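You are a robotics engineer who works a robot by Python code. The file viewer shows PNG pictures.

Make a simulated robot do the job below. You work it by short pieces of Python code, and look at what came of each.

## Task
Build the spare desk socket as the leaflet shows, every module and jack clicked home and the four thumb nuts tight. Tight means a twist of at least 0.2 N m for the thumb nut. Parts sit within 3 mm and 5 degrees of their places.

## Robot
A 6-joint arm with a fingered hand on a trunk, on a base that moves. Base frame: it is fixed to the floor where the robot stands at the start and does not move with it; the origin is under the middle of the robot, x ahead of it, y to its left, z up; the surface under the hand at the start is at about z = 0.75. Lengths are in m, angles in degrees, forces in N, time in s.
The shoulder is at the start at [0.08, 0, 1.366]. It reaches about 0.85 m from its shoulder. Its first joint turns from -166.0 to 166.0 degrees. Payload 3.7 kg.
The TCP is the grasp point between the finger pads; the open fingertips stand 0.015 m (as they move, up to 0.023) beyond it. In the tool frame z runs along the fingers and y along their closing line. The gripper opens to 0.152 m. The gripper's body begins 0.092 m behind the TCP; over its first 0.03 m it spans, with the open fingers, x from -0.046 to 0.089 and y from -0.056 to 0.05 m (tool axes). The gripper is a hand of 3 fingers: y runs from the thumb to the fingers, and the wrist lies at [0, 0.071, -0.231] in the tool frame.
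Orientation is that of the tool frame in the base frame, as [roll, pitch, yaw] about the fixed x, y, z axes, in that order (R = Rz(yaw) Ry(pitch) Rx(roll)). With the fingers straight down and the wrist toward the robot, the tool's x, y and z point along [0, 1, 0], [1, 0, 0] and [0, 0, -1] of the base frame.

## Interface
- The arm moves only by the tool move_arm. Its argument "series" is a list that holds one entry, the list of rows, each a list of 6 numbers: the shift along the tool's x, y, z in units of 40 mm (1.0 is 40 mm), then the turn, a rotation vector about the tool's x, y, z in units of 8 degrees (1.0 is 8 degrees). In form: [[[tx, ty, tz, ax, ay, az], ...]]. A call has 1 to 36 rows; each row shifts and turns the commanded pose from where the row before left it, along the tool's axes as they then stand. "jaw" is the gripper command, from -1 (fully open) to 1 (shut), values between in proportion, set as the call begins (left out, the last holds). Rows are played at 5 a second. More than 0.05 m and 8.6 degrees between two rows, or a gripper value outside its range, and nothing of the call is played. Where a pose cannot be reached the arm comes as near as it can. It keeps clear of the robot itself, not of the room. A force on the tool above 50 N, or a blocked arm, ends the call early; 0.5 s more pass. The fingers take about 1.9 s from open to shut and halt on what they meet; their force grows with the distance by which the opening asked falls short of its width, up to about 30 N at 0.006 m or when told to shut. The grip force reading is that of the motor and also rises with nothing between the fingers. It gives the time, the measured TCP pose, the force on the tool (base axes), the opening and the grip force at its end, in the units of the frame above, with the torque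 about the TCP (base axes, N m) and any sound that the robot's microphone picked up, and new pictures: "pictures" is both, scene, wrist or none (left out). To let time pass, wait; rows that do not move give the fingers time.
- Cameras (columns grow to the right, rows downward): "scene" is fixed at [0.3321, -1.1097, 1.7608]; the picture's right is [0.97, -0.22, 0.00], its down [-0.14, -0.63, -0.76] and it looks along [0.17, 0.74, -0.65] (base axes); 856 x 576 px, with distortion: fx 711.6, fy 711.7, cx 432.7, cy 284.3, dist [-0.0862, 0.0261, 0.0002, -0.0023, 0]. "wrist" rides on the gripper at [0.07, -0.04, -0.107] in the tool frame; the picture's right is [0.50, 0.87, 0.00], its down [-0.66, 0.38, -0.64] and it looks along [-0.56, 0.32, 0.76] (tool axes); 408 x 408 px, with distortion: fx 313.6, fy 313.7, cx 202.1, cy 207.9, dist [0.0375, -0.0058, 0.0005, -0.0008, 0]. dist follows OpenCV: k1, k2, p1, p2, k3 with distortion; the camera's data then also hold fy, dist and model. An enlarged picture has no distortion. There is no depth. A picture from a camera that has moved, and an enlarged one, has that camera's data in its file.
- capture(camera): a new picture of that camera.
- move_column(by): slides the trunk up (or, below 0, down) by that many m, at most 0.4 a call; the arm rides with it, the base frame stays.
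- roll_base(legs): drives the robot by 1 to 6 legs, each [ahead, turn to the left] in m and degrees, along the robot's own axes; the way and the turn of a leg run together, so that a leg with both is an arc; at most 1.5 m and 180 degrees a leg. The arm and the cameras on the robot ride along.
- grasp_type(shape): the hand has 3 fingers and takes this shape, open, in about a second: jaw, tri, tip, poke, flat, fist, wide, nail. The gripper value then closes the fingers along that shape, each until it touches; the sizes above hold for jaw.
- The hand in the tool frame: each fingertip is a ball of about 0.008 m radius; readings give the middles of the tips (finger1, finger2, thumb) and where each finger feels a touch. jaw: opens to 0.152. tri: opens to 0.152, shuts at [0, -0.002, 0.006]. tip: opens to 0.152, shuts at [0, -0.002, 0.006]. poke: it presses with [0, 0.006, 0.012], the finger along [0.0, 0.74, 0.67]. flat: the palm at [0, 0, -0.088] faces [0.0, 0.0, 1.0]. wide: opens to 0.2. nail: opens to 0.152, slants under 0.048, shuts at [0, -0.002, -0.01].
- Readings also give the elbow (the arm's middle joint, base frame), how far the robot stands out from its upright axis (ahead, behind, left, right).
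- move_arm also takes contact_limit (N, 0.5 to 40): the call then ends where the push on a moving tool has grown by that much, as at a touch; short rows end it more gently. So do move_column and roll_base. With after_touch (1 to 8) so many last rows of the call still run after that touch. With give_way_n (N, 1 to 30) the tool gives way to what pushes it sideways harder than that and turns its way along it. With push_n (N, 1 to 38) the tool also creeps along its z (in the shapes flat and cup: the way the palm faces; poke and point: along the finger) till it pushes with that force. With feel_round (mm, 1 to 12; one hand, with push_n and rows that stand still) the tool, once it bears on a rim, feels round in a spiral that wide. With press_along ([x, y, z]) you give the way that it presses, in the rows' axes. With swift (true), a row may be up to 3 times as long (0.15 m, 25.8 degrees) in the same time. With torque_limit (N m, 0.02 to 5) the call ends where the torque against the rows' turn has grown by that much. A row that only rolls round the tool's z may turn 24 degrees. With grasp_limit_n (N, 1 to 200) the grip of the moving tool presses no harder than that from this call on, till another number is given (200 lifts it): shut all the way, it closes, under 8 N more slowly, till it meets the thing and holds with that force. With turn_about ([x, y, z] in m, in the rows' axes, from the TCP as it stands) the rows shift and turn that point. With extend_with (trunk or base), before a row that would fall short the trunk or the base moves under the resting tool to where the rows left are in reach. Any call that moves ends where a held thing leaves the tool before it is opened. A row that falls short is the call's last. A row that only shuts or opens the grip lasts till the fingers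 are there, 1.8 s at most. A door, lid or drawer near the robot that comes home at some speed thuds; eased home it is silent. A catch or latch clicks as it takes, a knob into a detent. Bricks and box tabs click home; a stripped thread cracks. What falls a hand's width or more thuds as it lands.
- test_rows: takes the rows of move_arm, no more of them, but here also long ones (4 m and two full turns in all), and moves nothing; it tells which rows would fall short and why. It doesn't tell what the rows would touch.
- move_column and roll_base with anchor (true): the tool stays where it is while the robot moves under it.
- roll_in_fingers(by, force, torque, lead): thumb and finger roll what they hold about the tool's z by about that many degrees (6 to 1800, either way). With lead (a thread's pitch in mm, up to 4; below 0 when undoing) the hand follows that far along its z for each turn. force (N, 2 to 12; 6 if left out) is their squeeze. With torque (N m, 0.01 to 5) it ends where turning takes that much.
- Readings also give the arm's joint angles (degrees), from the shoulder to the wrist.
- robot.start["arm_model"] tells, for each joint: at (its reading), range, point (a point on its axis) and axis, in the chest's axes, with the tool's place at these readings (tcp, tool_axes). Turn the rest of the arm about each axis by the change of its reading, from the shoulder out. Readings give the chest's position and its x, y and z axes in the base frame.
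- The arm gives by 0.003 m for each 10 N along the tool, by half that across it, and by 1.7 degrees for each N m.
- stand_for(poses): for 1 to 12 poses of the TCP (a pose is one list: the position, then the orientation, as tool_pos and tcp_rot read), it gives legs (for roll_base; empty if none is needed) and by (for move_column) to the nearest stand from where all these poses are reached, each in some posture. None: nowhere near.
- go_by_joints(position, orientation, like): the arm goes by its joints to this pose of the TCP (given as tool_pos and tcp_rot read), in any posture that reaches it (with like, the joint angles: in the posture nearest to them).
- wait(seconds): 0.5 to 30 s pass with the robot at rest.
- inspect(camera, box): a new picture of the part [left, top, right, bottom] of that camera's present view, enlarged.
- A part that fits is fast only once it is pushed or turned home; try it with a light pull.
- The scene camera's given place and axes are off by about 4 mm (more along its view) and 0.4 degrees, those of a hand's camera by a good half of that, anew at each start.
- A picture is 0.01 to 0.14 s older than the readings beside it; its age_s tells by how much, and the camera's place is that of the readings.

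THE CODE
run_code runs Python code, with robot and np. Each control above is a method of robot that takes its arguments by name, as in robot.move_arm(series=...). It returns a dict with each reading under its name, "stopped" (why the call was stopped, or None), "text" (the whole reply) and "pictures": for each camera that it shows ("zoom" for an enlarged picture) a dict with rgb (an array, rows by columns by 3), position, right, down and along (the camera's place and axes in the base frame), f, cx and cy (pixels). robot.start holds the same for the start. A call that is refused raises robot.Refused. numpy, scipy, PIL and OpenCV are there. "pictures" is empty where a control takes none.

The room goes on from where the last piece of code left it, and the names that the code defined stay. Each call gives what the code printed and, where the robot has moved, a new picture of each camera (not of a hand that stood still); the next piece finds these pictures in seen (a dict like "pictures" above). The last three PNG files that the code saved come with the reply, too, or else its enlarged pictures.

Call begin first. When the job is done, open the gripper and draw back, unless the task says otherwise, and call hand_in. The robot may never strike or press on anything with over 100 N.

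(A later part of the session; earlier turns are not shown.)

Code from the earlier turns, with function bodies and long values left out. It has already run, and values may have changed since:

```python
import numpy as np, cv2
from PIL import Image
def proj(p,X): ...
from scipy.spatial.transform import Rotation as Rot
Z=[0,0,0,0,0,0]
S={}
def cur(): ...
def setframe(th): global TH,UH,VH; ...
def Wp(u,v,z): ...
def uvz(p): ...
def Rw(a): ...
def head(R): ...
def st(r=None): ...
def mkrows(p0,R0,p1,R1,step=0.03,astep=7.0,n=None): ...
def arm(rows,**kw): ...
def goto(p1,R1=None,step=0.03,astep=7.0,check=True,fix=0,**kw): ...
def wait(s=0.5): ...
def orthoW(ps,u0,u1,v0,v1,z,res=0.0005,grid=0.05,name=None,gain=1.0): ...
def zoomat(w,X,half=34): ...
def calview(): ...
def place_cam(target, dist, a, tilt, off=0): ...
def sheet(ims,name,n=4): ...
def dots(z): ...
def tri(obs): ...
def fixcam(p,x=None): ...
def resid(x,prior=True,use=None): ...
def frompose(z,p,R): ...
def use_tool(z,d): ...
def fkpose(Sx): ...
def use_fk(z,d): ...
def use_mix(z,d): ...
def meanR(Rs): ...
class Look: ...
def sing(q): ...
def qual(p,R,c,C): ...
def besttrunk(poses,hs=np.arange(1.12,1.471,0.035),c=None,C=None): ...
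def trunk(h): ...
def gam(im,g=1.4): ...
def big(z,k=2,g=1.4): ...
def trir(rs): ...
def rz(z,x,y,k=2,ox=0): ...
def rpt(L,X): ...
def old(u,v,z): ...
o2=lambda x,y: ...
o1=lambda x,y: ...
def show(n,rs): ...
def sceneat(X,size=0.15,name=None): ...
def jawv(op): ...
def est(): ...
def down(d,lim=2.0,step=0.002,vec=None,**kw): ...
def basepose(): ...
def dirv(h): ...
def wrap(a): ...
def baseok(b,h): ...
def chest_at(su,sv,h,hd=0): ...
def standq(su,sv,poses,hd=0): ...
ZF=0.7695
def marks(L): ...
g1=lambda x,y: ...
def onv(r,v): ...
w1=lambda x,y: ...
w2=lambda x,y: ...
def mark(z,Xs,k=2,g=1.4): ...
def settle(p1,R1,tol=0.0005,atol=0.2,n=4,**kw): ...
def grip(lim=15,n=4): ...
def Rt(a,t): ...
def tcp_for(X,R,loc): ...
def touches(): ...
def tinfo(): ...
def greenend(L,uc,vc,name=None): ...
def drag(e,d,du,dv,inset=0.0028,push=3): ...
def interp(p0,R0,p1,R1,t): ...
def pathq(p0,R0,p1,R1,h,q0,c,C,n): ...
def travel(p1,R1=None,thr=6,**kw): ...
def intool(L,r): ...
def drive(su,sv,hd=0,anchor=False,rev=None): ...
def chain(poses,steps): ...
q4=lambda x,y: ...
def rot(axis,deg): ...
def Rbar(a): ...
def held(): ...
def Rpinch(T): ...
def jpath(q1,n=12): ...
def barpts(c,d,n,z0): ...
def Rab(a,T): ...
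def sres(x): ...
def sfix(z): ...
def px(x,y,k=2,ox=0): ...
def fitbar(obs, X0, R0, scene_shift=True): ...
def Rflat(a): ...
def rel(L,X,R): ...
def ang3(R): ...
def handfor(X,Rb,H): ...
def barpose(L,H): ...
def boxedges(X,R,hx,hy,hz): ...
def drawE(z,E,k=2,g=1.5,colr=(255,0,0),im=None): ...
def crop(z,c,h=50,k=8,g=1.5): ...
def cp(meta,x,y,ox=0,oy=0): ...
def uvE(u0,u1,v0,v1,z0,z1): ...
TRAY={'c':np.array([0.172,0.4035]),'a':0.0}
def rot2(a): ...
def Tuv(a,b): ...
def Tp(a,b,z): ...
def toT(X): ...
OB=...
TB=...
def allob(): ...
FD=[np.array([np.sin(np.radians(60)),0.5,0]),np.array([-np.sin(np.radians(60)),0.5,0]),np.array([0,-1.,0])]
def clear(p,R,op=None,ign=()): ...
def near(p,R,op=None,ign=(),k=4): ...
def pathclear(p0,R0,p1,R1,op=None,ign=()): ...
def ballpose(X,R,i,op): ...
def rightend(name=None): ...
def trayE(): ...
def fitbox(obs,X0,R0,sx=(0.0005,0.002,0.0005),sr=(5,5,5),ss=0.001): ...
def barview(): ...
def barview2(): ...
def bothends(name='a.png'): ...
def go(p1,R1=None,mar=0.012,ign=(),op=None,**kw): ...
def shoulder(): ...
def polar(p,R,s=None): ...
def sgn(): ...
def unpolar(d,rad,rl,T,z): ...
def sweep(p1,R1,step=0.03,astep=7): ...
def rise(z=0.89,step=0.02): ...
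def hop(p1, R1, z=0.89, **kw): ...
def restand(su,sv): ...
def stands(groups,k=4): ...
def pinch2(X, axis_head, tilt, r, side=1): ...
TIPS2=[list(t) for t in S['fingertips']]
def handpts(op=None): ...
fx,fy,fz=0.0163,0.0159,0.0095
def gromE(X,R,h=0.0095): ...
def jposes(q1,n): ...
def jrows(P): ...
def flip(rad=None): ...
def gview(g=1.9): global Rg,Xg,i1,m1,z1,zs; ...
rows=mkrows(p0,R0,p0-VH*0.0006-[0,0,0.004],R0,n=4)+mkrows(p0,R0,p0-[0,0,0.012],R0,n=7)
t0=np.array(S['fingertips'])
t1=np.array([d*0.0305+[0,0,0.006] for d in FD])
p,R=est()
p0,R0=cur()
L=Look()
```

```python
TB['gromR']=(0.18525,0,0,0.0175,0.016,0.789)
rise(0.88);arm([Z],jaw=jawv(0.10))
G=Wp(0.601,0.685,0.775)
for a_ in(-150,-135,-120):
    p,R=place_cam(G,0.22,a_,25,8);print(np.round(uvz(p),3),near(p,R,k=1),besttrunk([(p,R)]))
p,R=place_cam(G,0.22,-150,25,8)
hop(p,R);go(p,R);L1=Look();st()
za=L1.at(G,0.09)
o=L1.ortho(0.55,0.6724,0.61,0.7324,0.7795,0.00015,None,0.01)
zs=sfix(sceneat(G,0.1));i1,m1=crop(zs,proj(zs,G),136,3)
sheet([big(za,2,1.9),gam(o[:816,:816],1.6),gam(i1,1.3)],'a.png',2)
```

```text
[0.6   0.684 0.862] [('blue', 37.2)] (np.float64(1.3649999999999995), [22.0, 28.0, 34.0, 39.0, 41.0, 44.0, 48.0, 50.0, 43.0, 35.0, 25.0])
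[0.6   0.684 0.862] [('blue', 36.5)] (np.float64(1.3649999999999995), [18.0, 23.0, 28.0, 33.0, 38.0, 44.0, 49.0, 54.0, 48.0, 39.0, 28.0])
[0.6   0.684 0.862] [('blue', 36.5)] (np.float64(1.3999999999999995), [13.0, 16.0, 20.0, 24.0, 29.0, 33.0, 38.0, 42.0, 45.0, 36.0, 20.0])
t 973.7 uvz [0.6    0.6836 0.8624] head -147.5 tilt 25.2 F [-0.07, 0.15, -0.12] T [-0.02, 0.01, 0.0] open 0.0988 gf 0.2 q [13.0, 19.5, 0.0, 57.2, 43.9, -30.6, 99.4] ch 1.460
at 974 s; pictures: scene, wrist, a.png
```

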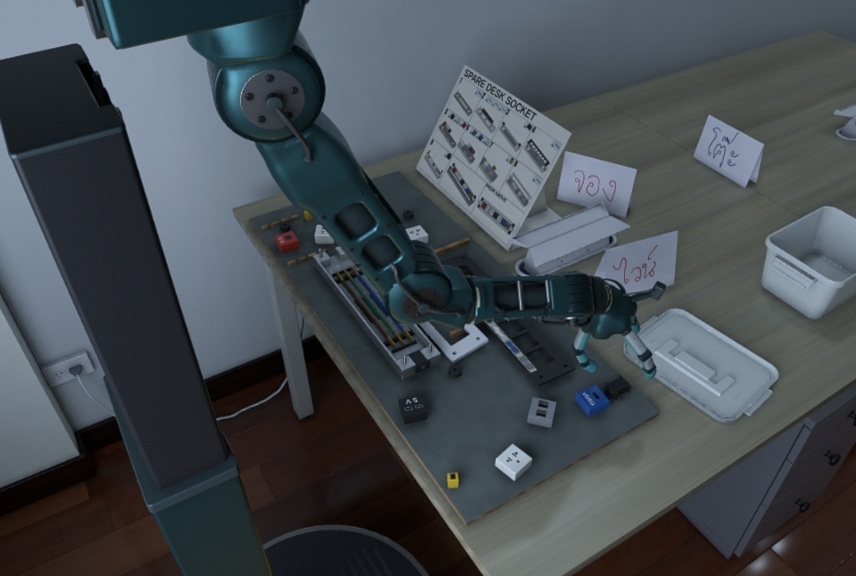

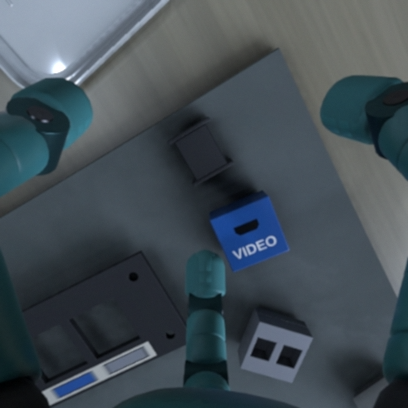

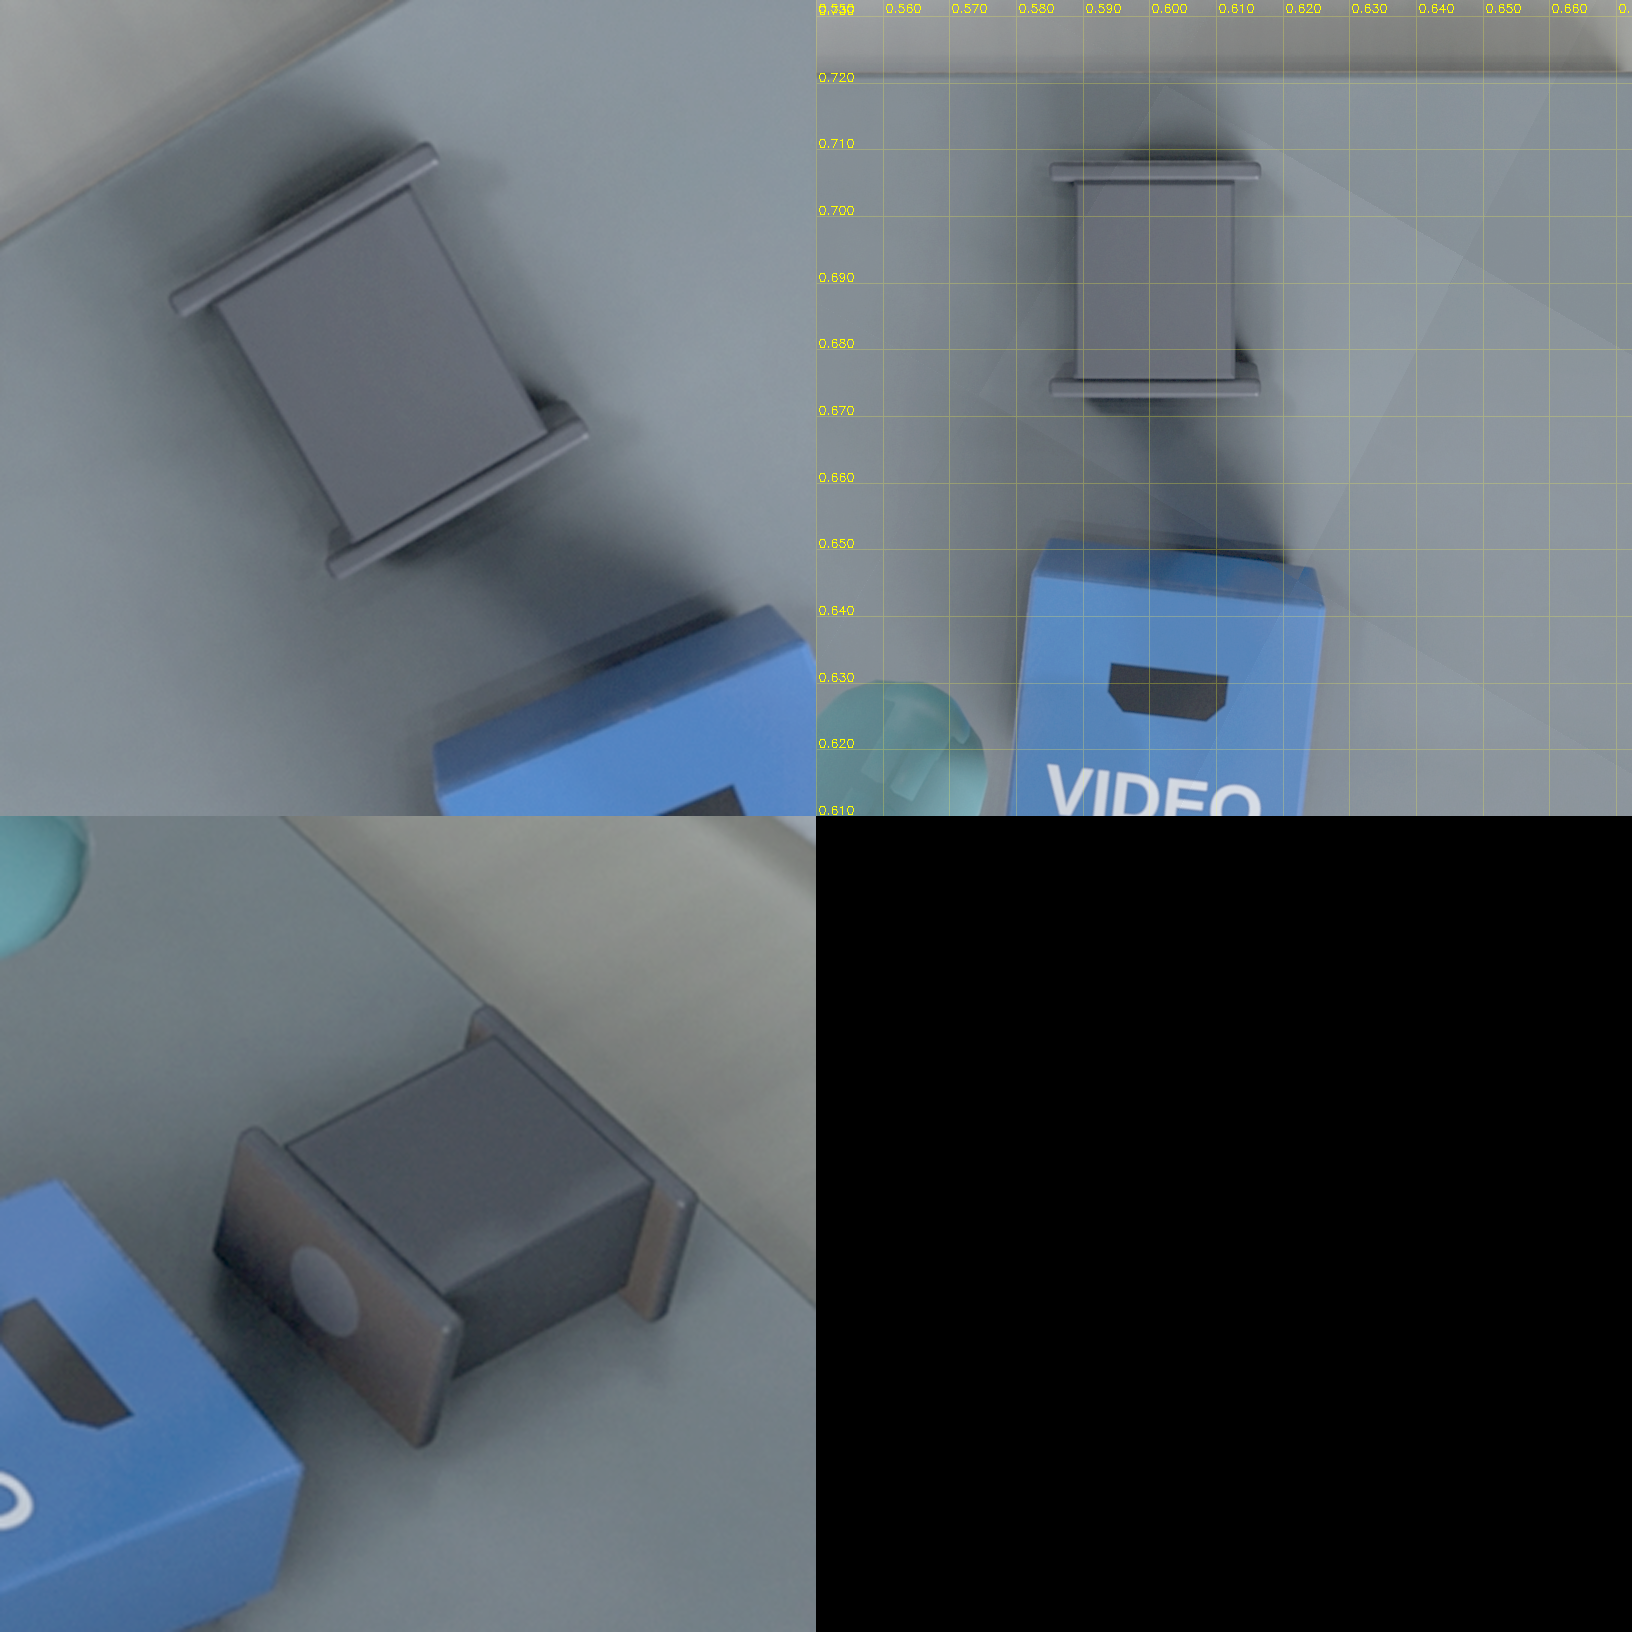

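```python
OB['grom2']=(0.6009,0.6905,0,0.016,0.01755,0.7795);OB['blue']=(0.6015,0.6245,-6,0.0215,0.0215,0.786)
p,R=Wp(0.60,0.715,0.84),Rw(-120);print(near(p,R),besttrunk([(p,R)]))
go(p,R);L=Look();Image.fromarray(big(L.at(Wp(0.601,0.70,0.77),0.07),2,1.9)).save('a.png')
```

```text
[('blue', 39.5), ('grom2', 47.6), ('lid', 50.6), ('mat', 64.0)] (np.float64(1.2599999999999998), [9.0, 12.0, 16.0, 21.0, 26.0, 23.0, 8.0, -1.0, -1.0, -1.0, -1.0])
at 979 s; pictures: scene, wrist, a.png
```

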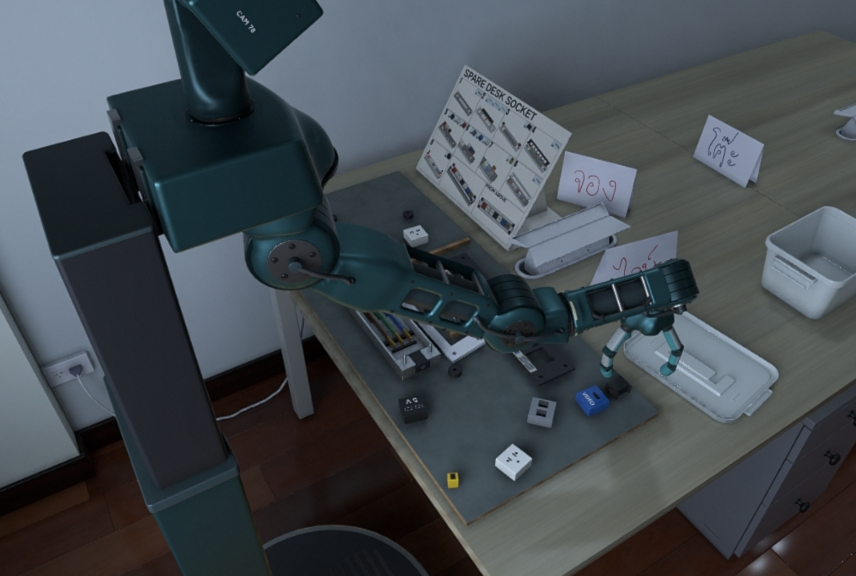

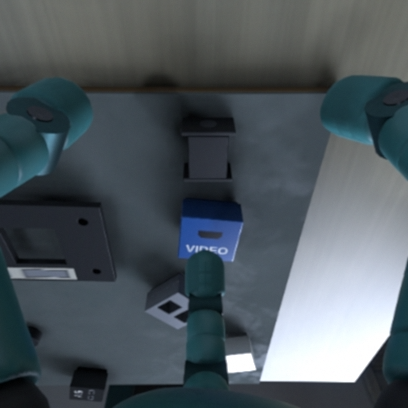

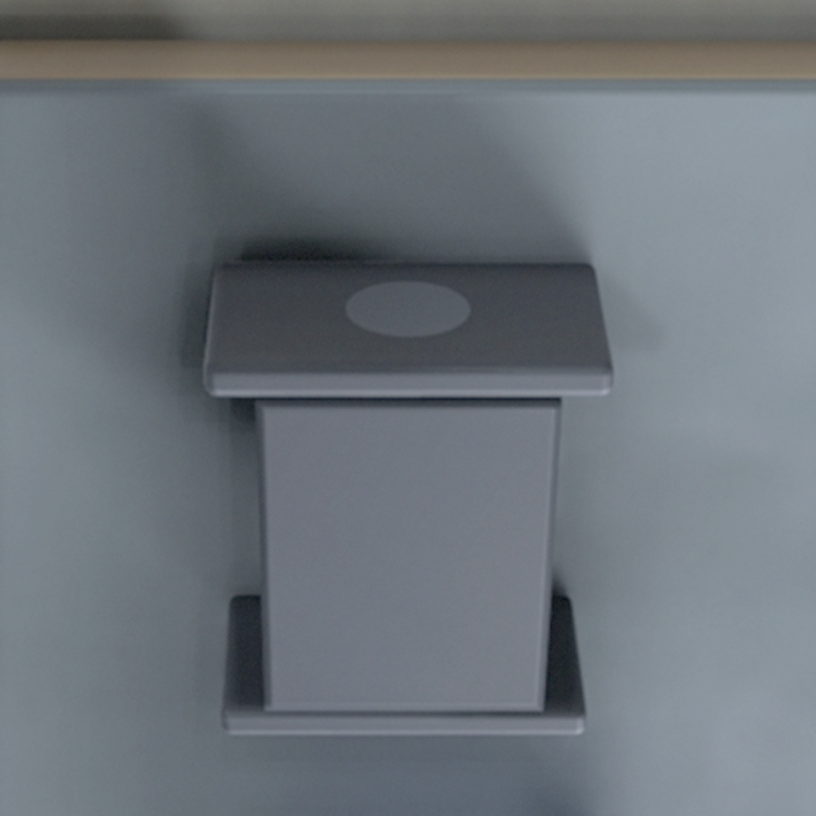

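```python
rise(0.9);trunk(1.40)
GX=Wp(0.6009,0.6905,0.770);GR=Rflat(90)
pk,Rk=pinch2(GX+GR@[0,-0.006,0.0045],90,36,0.029);print(uvz(pk),head(Rk),near(pk,Rk,0.05))
for s_ in[(0.5,0.16),(0.55,0.18),(0.6,0.12),(0.5,0.25),(0.4,0.25)]:
    print(s_,baseok(np.array([s_[0],s_[1]-0.08]),0),standq(*s_,[(pk,Rk),(pk+[0,0,0.09],Rk)]))
pp,Rp=pinch2(Tp(-0.18525,0.006,0.7835),180,36,0.027);print(uvz(pp),near(pp,Rp,TIPS2))
for s_ in[(0.13,0.16),(0.18,0.14),(0.1,0.12)]: print(s_,standq(*s_,[(pp,Rp),(pp+[0,0,0.09],Rp)]))
```

```text
[0.59869591 0.6905168  0.78787694] 154.87709972448226 [('blue', -1.7), ('grom2', 1.7), ('mat', 3.5), ('table', 14.0)]
(0.5, 0.16) True (np.float64(1.12), [13.0, 13.0, 11.0, 8.0, 4.0, -1.0, -1.0, -1.0, -1.0, -1.0, -1.0])
(0.55, 0.18) False (np.float64(1.19), [8.0, 13.0, 17.0, 15.0, 12.0, 8.0, 4.0, -1.0, -1.0, -1.0, -1.0])
(0.6, 0.12) True (np.float64(1.155), [18.0, 22.0, 21.0, 19.0, 15.0, 10.0, -1.0, -1.0, -1.0, -1.0, -1.0])
(0.5, 0.25) False (np.float64(1.2249999999999999), [-1.0, 4.0, 9.0, 9.0, 6.0, 2.0, -1.0, -1.0, -1.0, -1.0, -1.0])
(0.4, 0.25) True (np.float64(1.12), [4.0, 3.0, -1.0, -1.0, -1.0, -1.0, -1.0, -1.0, -1.0, -1.0, -1.0])
[-0.01625465  0.40832824  0.79628916] [('t_blockLf', 2.2), ('studLn', 3.6), ('t_blockLn', 4.1), ('t_floor', 4.8)]
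(0.13, 0.16) (np.float64(1.4699999999999993), [-1.0, -1.0, -1.0, -1.0, -1.0, -1.0, 1.0, 6.0, 12.0, 18.0, 22.0])
(0.18, 0.14) (np.float64(1.4349999999999994), [-1.0, -1.0, -1.0, -1.0, -1.0, 1.0, 6.0, 11.0, 16.0, 20.0, -1.0])
(0.1, 0.12) (np.float64(1.4349999999999994), [-1.0, -1.0, -1.0, -1.0, -1.0, -1.0, -1.0, 5.0, 11.0, 17.0, -1.0])
at 983 s; pictures: scene, wrist
```

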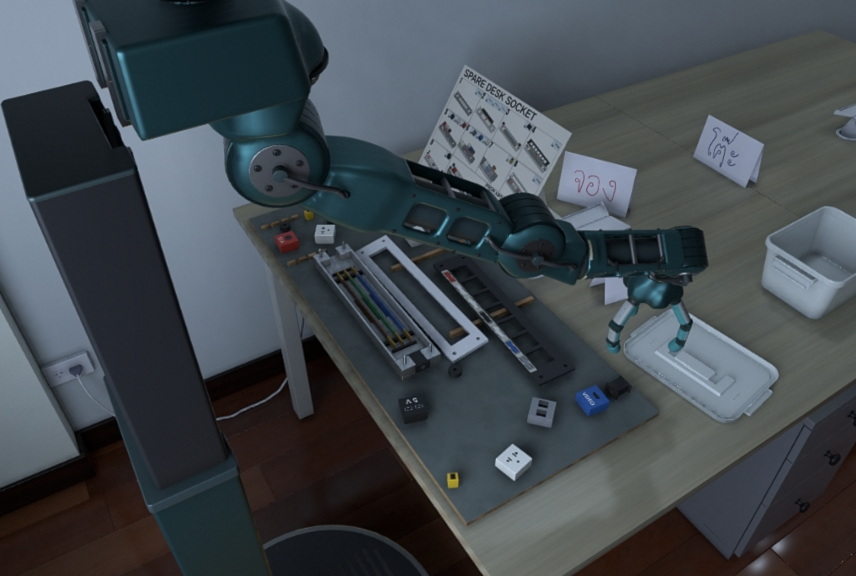

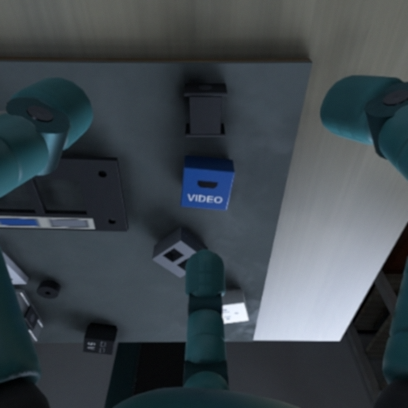

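```python
Rk=Rw(180);pk=GX+[0,0,0.0055+0.006]-VH*0.003;print(near(pk,Rk,0.05))
for s_ in[(0.4,0.2),(0.35,0.22),(0.3,0.25)]: print(s_,[baseok(np.array([s_[0],s_[1]-0.08]),h) for h in(0,60,-60)],standq(*s_,[(pk,Rk),(pk+[0,0,0.1],Rk)]))
pp=Tp(-0.18525+0.003,0,0.804);print(near(pp,Rw(-90),0.04));stands([(pp,Rw(-90))],2)
restand(0.35,0.22)
arm([Z],jaw=jawv(0.052))
hop(pk,Rk);go(pk+[0,0,0.035],Rk,step=0.02)
L=Look();st()
z1=L.at(GX,0.07);Image.fromarray(drawE(z1,gromE(GX,GR),2,1.9)).save('a.png')
```

```text
[('grom2', 3.2), ('mat', 5.7), ('blue', 15.1), ('table', 16.2)]
(0.4, 0.2) [np.True_, np.True_, np.True_] (np.float64(1.3649999999999995), [7.0, 9.0, 10.0, 12.0, 13.0, 15.0, 17.0, 19.0, 10.0, -1.0, -1.0])
(0.35, 0.22) [np.True_, np.True_, np.True_] (np.float64(1.3649999999999995), [9.0, 13.0, 15.0, 17.0, 19.0, 21.0, 24.0, 26.0, -1.0, -1.0, -1.0])
(0.3, 0.25) [np.True_, np.True_, np.True_] (np.float64(1.3299999999999996), [8.0, 12.0, 17.0, 22.0, 25.0, 27.0, 30.0, 24.0, -1.0, -1.0, -1.0])
[('t_blockLf', 0.3), ('t_blockLn', 0.3), ('studLf', 5.2), ('studLn', 5.3)]
0.25 0.08 score 41 [(-129, 41.0)]
0.25 0.12 score 38 [(-132, 43.0)]
legs [[0.0, 67.607], [0.161, 0.0], [0.0, -67.157]] shoulder [0.351 0.22 ] hd -0.8 None
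t 999.6 uvz [0.6016 0.6862 0.8172] head 179.6 tilt 0.1 F [0.68, 0.18, 0.0] T [-0.03, 0.01, 0.0] open 0.0514 gf 0.1 q [31.5, 32.7, 0.0, 50.3, 26.1, -50.6, 137.4] ch 1.383
at 1000 s; pictures: scene, wrist, a.png
```

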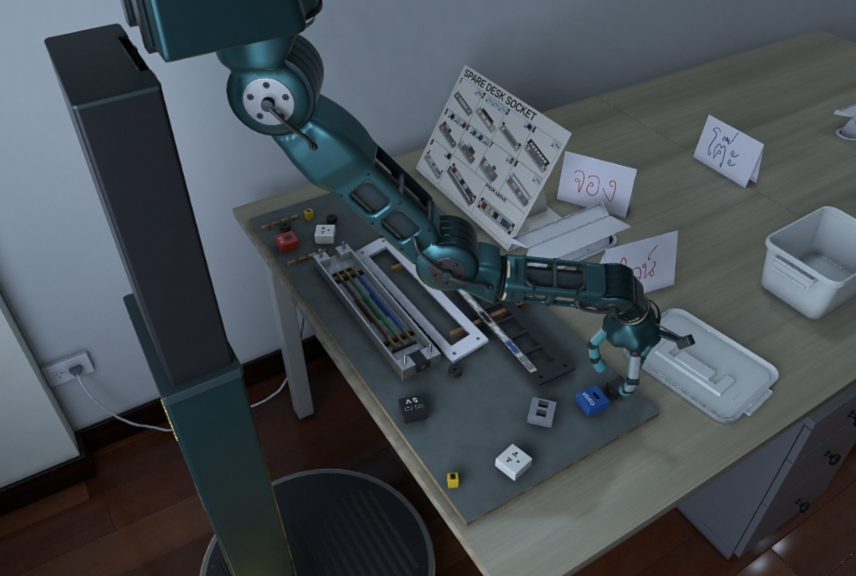

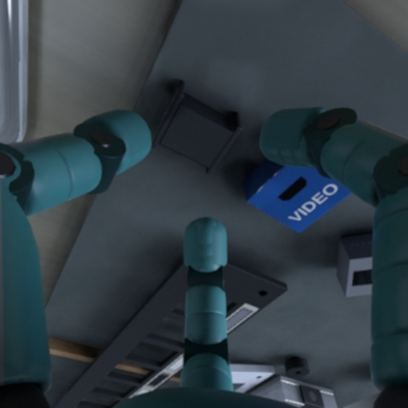

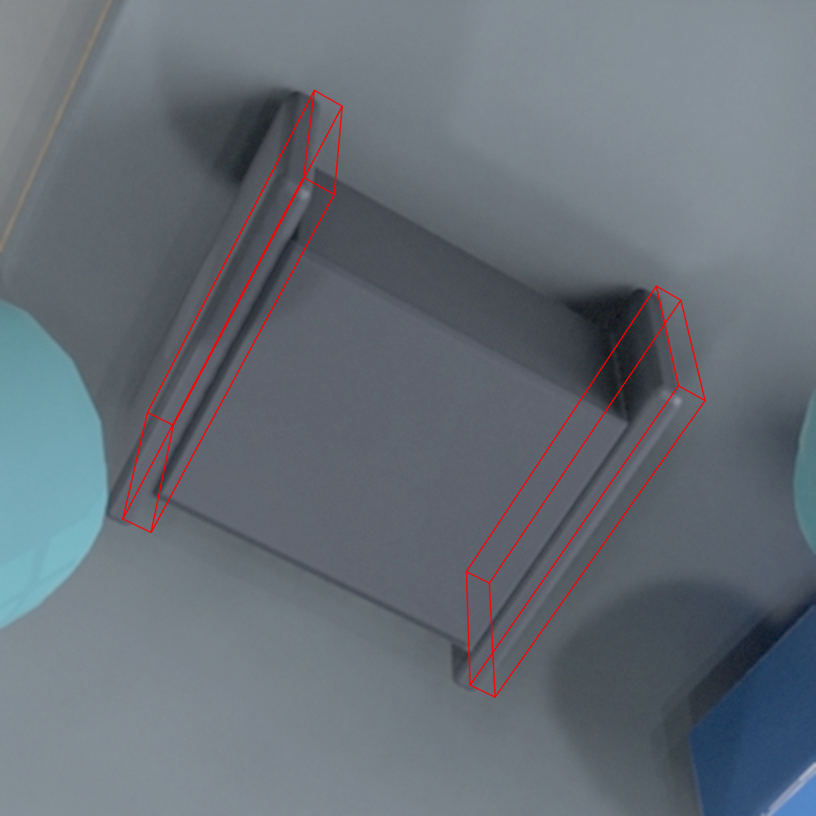

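```python
obs=[(z1,[fx,-fy,-fz],px(299,91),0),(z1,[fx,-fy,fz],px(294,186),0),(z1,[fx,fy,fz],px(117,521),0),(z1,[-fx,-fy,fz],px(674,395),0),(z1,[-fx,fy,fz],px(462,686),0)]
GX,GR=fitbox(obs,GX,GR,sx=(0.003,0.003,0.0003),sr=(0.2,0.2,5));print(uvz(GX),ang3(GR))
OB['grom2']=(*uvz(GX)[:2],0,0.016,0.01755,0.7795)
Rk=Rw(180+ang3(GR)[2]-90);pk=np.r_[GX[:2],0.7755+0.006]-VH*0.003
go(pk+[0,0,0.012],Rk,step=0.01,mar=0.002)
L=settle(pk,Rk,n=3,contact_limit=2);st()
grip(8,5)
L=Look()
z1=L.at(GX,0.07);Image.fromarray(drawE(z1,gromE(GX,GR),2,1.9)).save('a.png')
```

```text
res [ 1.8  1.  -0.  -0.9 -0.6  0.6 -1.3 -1.4  0.1  0.6  0.   0.   0.   0.5
  0.2  0.1 -0.3 -0.4  0. ]
[0.60026709 0.69214741 0.77004234] [-6.000e-02 -7.000e-02  9.006e+01]
settle 2 err uvz mm [-0.6  0.6  0.2] rot [ 0.09 -0.21 -0.52]
t 1003.6 uvz [0.6005 0.6883 0.7823] head -179.4 tilt 0.2 F [-0.1, -0.15, 0.11] T [-0.02, 0.0, -0.04] open 0.0514 gf 0.1 q [31.4, 38.1, 0.0, 31.7, 33.2, -39.6, 127.1] ch 1.383 
t 1006.1 uvz [0.6004 0.6886 0.782 ] head -179.4 tilt 0.2 F [0.1, 0.33, 0.15] T [0.01, 0.03, -0.02] open 0.0319 gf 8.1 q [31.4, 37.9, 0.0, 32.4, 32.9, -40.0, 127.5] ch 1.383 
   | touch: [[0.0139, 0.011, 0.0051], [-0.0112, 0.0098, 0.0045], [0.0001, -0.0137, 0.0042]]
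  tips [[0.0189, 0.011, 0.0054], [-0.0167, 0.0098, 0.0052], [-0.0001, -0.0196, 0.0032]]
at 1007 s; pictures: scene, wrist, a.png
```

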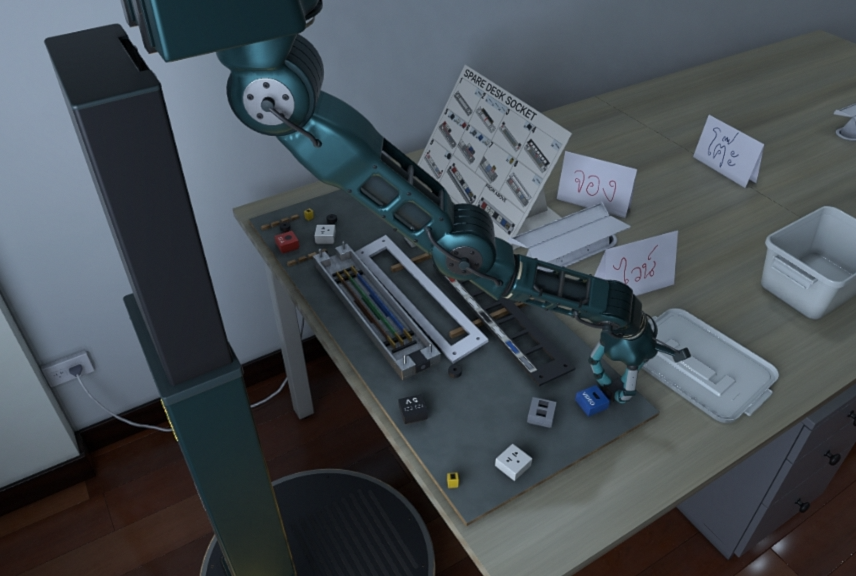

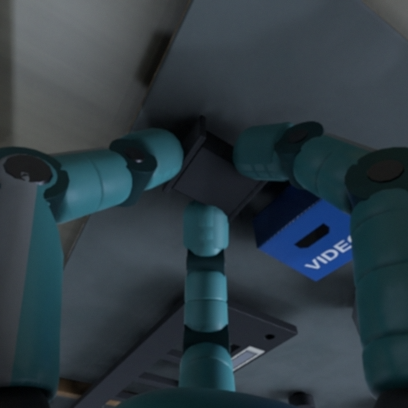

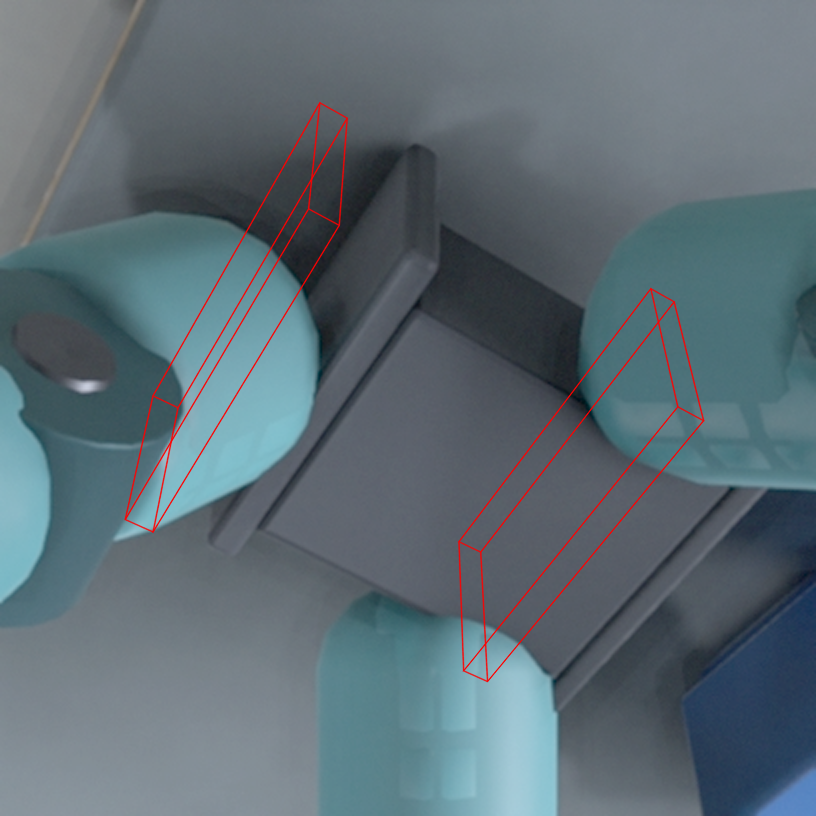

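```python
obs=[(z1,[fx,-fy,-fz],px(423,146),0),(z1,[fx,-fy,fz],px(421,262),0),(z1,[fx,fy,fz],px(220,549),0),(z1,[-fx,fy,fz],px(553,708),0)]
X2,R2=fitbox(obs,GX-VH*0.007,GR,sx=(0.005,0.005,0.0005),sr=(2,2,8));print(uvz(X2),ang3(R2))
HG=rel(L,X2,R2);print(HG[0])
Image.fromarray(drawE(z1,gromE(X2,R2),2,1.9)).save('a.png')
XS=Tp(-0.18525,0,ZF+0.0095);pS,RS=handfor(XS,Rflat(180+TRAY['a']),HG);print(head(RS))
for dz in(0.02,0.018,0.016,0.014): print(dz,near(pS+[0,0,dz],RS,k=3),near(pS+[0,0,dz],RS,0.036,k=2))
```

```text
res [ 0.4  0.5 -0.4 -0.9  1.2  1.1 -1.3 -1.   0.   0.   0.  -0.1 -0.2  0.6
 -0.5  0.5 -0. ]
[0.60115788 0.68450767 0.7703519 ] [-1.05  1.02 89.79]
[0.00026996 0.00464156 0.01183705]
-89.32319556102279
0.02 [('studLf', -3.3), ('studLn', -2.0), ('t_blockLf', 6.6)] [('studLf', -3.1), ('studLn', -2.6)]
0.018 [('studLf', -3.3), ('studLn', -2.1), ('t_blockLf', 4.6)] [('studLf', -3.1), ('studLn', -2.6)]
0.016 [('studLf', -3.4), ('studLn', -2.7), ('t_blockLf', 2.6)] [('studLf', -3.1), ('studLn', -2.6)]
0.014 [('studLf', -3.4), ('studLn', -2.8), ('t_blockLf', 0.6)] [('studLf', -3.1), ('studLn', -2.6)]
at 1007 s; pictures: a.png
```

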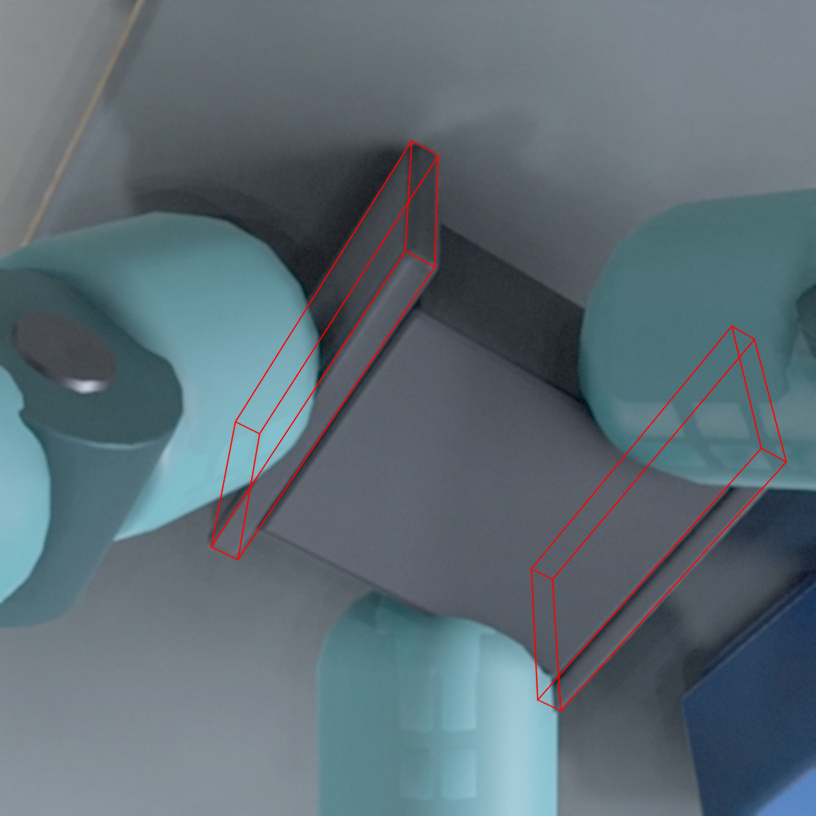

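```python
del OB['grom2']
for s_,spots in[((0.35,0.22),[(0.48,0.44),(0.5,0.46),(0.47,0.5)]),((0.13,0.17),[(-0.07,0.53),(-0.06,0.51),(-0.09,0.55)])]:
  for sp in spots:
    for ah in(120,150,180,210):
      pk,Rk=pinch2(Wp(*sp,0.7745),ah,36,0.029)
      pd,Rd=Wp(*sp,0.782),Rw(ah+90)
      print(s_,sp,ah,near(pk,Rk,0.056,ign=['mat','table'],k=1),max(standq(*s_,[(pk,Rk),(pk+[0,0,0.08],Rk)])[1]),'set down',max(standq(*s_,[(pd,Rd)])[1]),max(standq(*s_,[(pd,Rw(ah-90))])[1]))
```

```text
(0.35, 0.22) (0.48, 0.44) 120 [('grey', 23.7)] 25.0 set down 48.0 17.0
(0.35, 0.22) (0.48, 0.44) 150 [('grey', 23.8)] 15.0 set down 29.0 30.0
(0.35, 0.22) (0.48, 0.44) 180 [('nut4', 18.8)] 6.0 set down 16.0 48.0
(0.35, 0.22) (0.48, 0.44) 210 [('nut4', 15.1)] -1 set down 9.0 40.0
(0.35, 0.22) (0.5, 0.46) 120 [('grey', 23.4)] 22.0 set down 48.0 19.0
(0.35, 0.22) (0.5, 0.46) 150 [('grey', 24.1)] 9.0 set down 30.0 32.0
(0.35, 0.22) (0.5, 0.46) 180 [('grey', 20.2)] 0.0 set down 18.0 50.0
(0.35, 0.22) (0.5, 0.46) 210 [('carrier', 24.6)] -1 set down 11.0 40.0
(0.35, 0.22) (0.47, 0.5) 120 [('carrier', 10.8)] 21.0 set down 50.0 19.0
(0.35, 0.22) (0.47, 0.5) 150 [('carrier', 15.0)] 14.0 set down 36.0 29.0
(0.35, 0.22) (0.47, 0.5) 180 [('grey', 22.5)] 0.0 set down 23.0 46.0
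(0.35, 0.22) (0.47, 0.5) 210 [('carrier', 14.0)] -1 set down 15.0 47.0
(0.13, 0.17) (-0.07, 0.53) 120 [('cover', 8.8)] 19.0 set down -1 2.0
(0.13, 0.17) (-0.07, 0.53) 150 [('cover', 4.1)] 0.0 set down 43.0 3.0
(0.13, 0.17) (-0.07, 0.53) 180 [('cover', 9.0)] 16.0 set down 43.0 19.0
(0.13, 0.17) (-0.07, 0.53) 210 [('cover', 24.8)] 1.0 set down 28.0 29.0
(0.13, 0.17) (-0.06, 0.51) 120 [('cover', 1.7)] 17.0 set down -1 9.0
(0.13, 0.17) (-0.06, 0.51) 150 [('cover', -3.4)] 4.0 set down 44.0 9.0
(0.13, 0.17) (-0.06, 0.51) 180 [('cover', 0.0)] 19.0 set down 45.0 14.0
(0.13, 0.17) (-0.06, 0.51) 210 [('cover', 14.6)] 3.0 set down 32.0 33.0
(0.13, 0.17) (-0.09, 0.55) 120 [('white2', 22.5)] 20.0 set down -1 -1
(0.13, 0.17) (-0.09, 0.55) 150 [('cover', 20.5)] 1.0 set down 39.0 0.0
(0.13, 0.17) (-0.09, 0.55) 180 [('white2', 29.1)] 14.0 set down 41.0 15.0
(0.13, 0.17) (-0.09, 0.55) 210 [('nut3', 31.6)] 1.0 set down 25.0 25.0
at 1007 s; pictures: none, as the robot has not moved
```

```python
p0,R0=cur();goto(p0+[0,0,0.012],R0,step=0.004);goto(p0+[0,0,0.06],R0,step=0.015);st()
GX=Wp(0.485,0.445,0.7703);GR=Rflat(120)
pd,Rd=handfor(GX,GR@Rot.from_matrix(Rflat(ang3(R2)[2]).T@R2).as_matrix(),HG)
hop(pd,Rd,z=0.85);go(pd+[0,0,0.008],Rd,step=0.015,mar=0.004)
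down(0.011,1.5);st()
L=Look();GX,GR=barpose(L,HG);GX[2]=0.770;GR=Rflat(ang3(GR)[2]);print(uvz(GX),ang3(GR))
arm([Z]*4,jaw=jawv(0.058));OB['grom2']=(*uvz(GX)[:2],ang3(GR)[2]-90,0.016,0.01755,0.7795)
p0,R0=cur();go(p0+[0,0,0.04],R0,step=0.012,mar=0.002)
pk,Rk=pinch2(GX+GR@[0,-0.006,0.0045],ang3(GR)[2],36,0.029)
go(pk+[0,0,0.03],Rk);L=Look();st()
z1=L.at(GX,0.07);Image.fromarray(drawE(z1,gromE(GX,GR),2,1.9)).save('a.png')
```

```text
t 1009.1 uvz [0.6012 0.687  0.8435] head -179.4 tilt 0.2 F [0.7, -0.6, 0.2] T [0.02, -0.02, -0.01] open 0.0306 gf 8.1 q [31.4, 31.9, 0.0, 57.7, 24.6, -57.0, 139.8] ch 1.383 
   | touch: [[0.0133, 0.0103, 0.0045], [-0.0111, 0.0107, 0.0051], [-0.0005, -0.0138, 0.004]]
t 1015.5 uvz [0.4803 0.4494 0.781 ] head -148.9 tilt 0.4 F [-0.5, 0.8, 0.2] T [0.0, -0.02, -0.01] open 0.0312 gf 8.2 q [43.6, -9.8, 0.0, 101.4, 38.9, -82.2, 102.5] ch 1.383 STOP:stopped in row 6: the force on the tool changed by as much as was asked; the commanded pose now lies on the row's line, as far along as the tool got
   | touch: [[0.0129, 0.0112, 0.0051], [-0.0116, 0.0103, 0.004], [0.0005, -0.0129, 0.0049]]
   | stopped in row 6: the force on the tool changed by as much as was asked; the commanded pose now lies on the row's line, as far along as the tool got
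[0.48388299 0.44549302 0.77      ] [  0.     0.   120.27]
t 1021.6 uvz [0.4811 0.4444 0.8193] head -175.0 tilt 35.7 F [0.14, -0.11, -0.05] T [-0.02, 0.02, -0.02] open 0.0586 gf 0.1 q [47.6, 6.9, 0.0, 86.0, 36.1, -96.5, 145.7] ch 1.383
at 1022 s; pictures: scene, wrist, a.png
```

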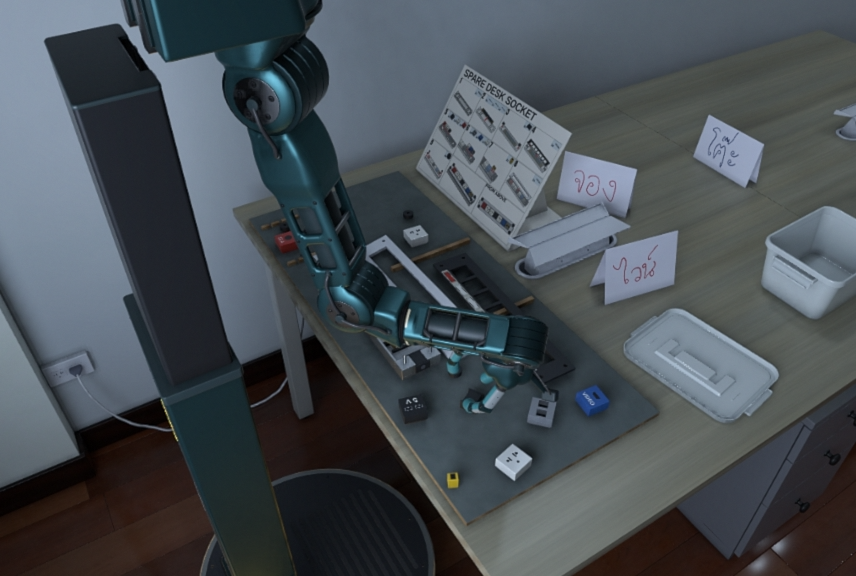

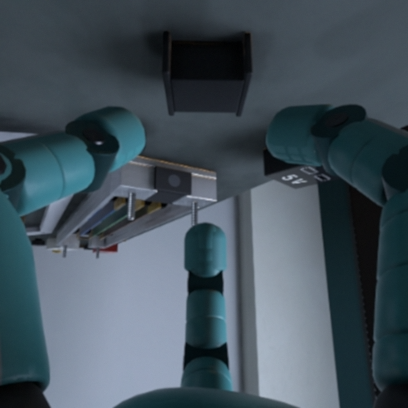

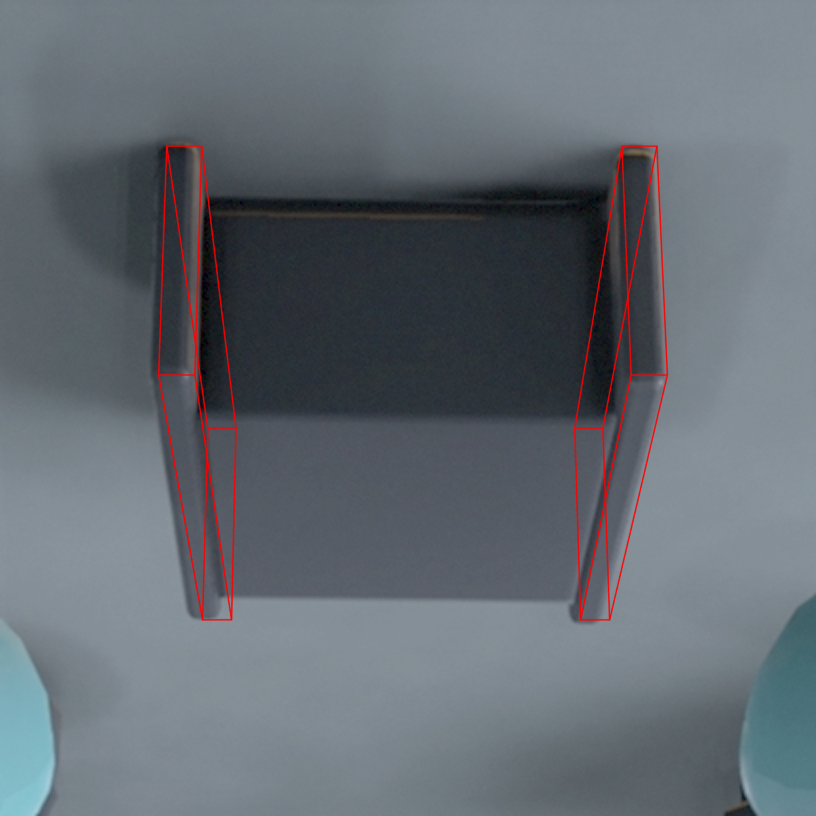

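```python
GX=GX+GR@[0.0007,0,0];GR=GR@rot([0,0,1],-0.8)
pk,Rk=pinch2(GX+GR@[0,-0.006,0.0045],ang3(GR)[2],36,0.029)
go(pk+[0,0,0.010],Rk,step=0.01,mar=0.002)
L=settle(pk,Rk,n=3,contact_limit=2);st()
arm([Z]*5,jaw=jawv(0.034),grasp_limit_n=10);wait(0.5);st();print(S['fingertips'])
L=Look();Lg=L
z1=L.at(GX,0.07);zg=z1
del OB['grom2']
p0,R0=cur();goto(p0+[0,0,0.012],R0,step=0.004);goto(p0+[0,0,0.05],R0,step=0.015);st()
L=Look();z2=L.at(L.p+L.R@(Lg.R.T@(GX-Lg.p)),0.07)
sheet([drawE(z1,gromE(GX,GR),2,1.9),big(z2,2,1.9)],'a.png',2)
```

```text
settle 2 err uvz mm [1.  0.4 0.6] rot [-0.14 -0.08 -0.16]
t 1025.7 uvz [0.4802 0.444  0.7869] head -175.5 tilt 36.0 F [-0.19, -0.4, 0.31] T [-0.01, -0.01, -0.05] open 0.0586 gf 0.1 q [47.6, 7.6, 0.0, 78.2, 35.9, -90.5, 141.9] ch 1.383 
t 1028.2 uvz [0.4802 0.444  0.7868] head -175.5 tilt 36.0 F [-0.15, 0.34, 0.24] T [0.04, 0.02, 0.02] open 0.037 gf 10.1 q [47.6, 7.6, 0.0, 78.2, 35.9, -90.5, 141.9] ch 1.383 
   | touch: [[0.0197, 0.0086, 0.005], -, [0.003, -0.0223, 0.0063]]
[[0.0228, 0.0131, 0.0051], [-0.0111, 0.0067, 0.0008], [0.0, -0.0274, 0.0056]]
t 1030.6 uvz [0.4817 0.4424 0.8373] head -175.6 tilt 35.9 F [0.3, -0.5, 0.7] T [0.01, 0.03, 0.0] open 0.037 gf 10.6 q [47.8, 6.5, 0.0, 90.4, 36.4, -99.6, 148.3] ch 1.383 
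   | touch: [[0.0204, 0.0079, 0.005], -, [0.0035, -0.022, 0.0053]]
at 1031 s; pictures: scene, wrist, a.png
```

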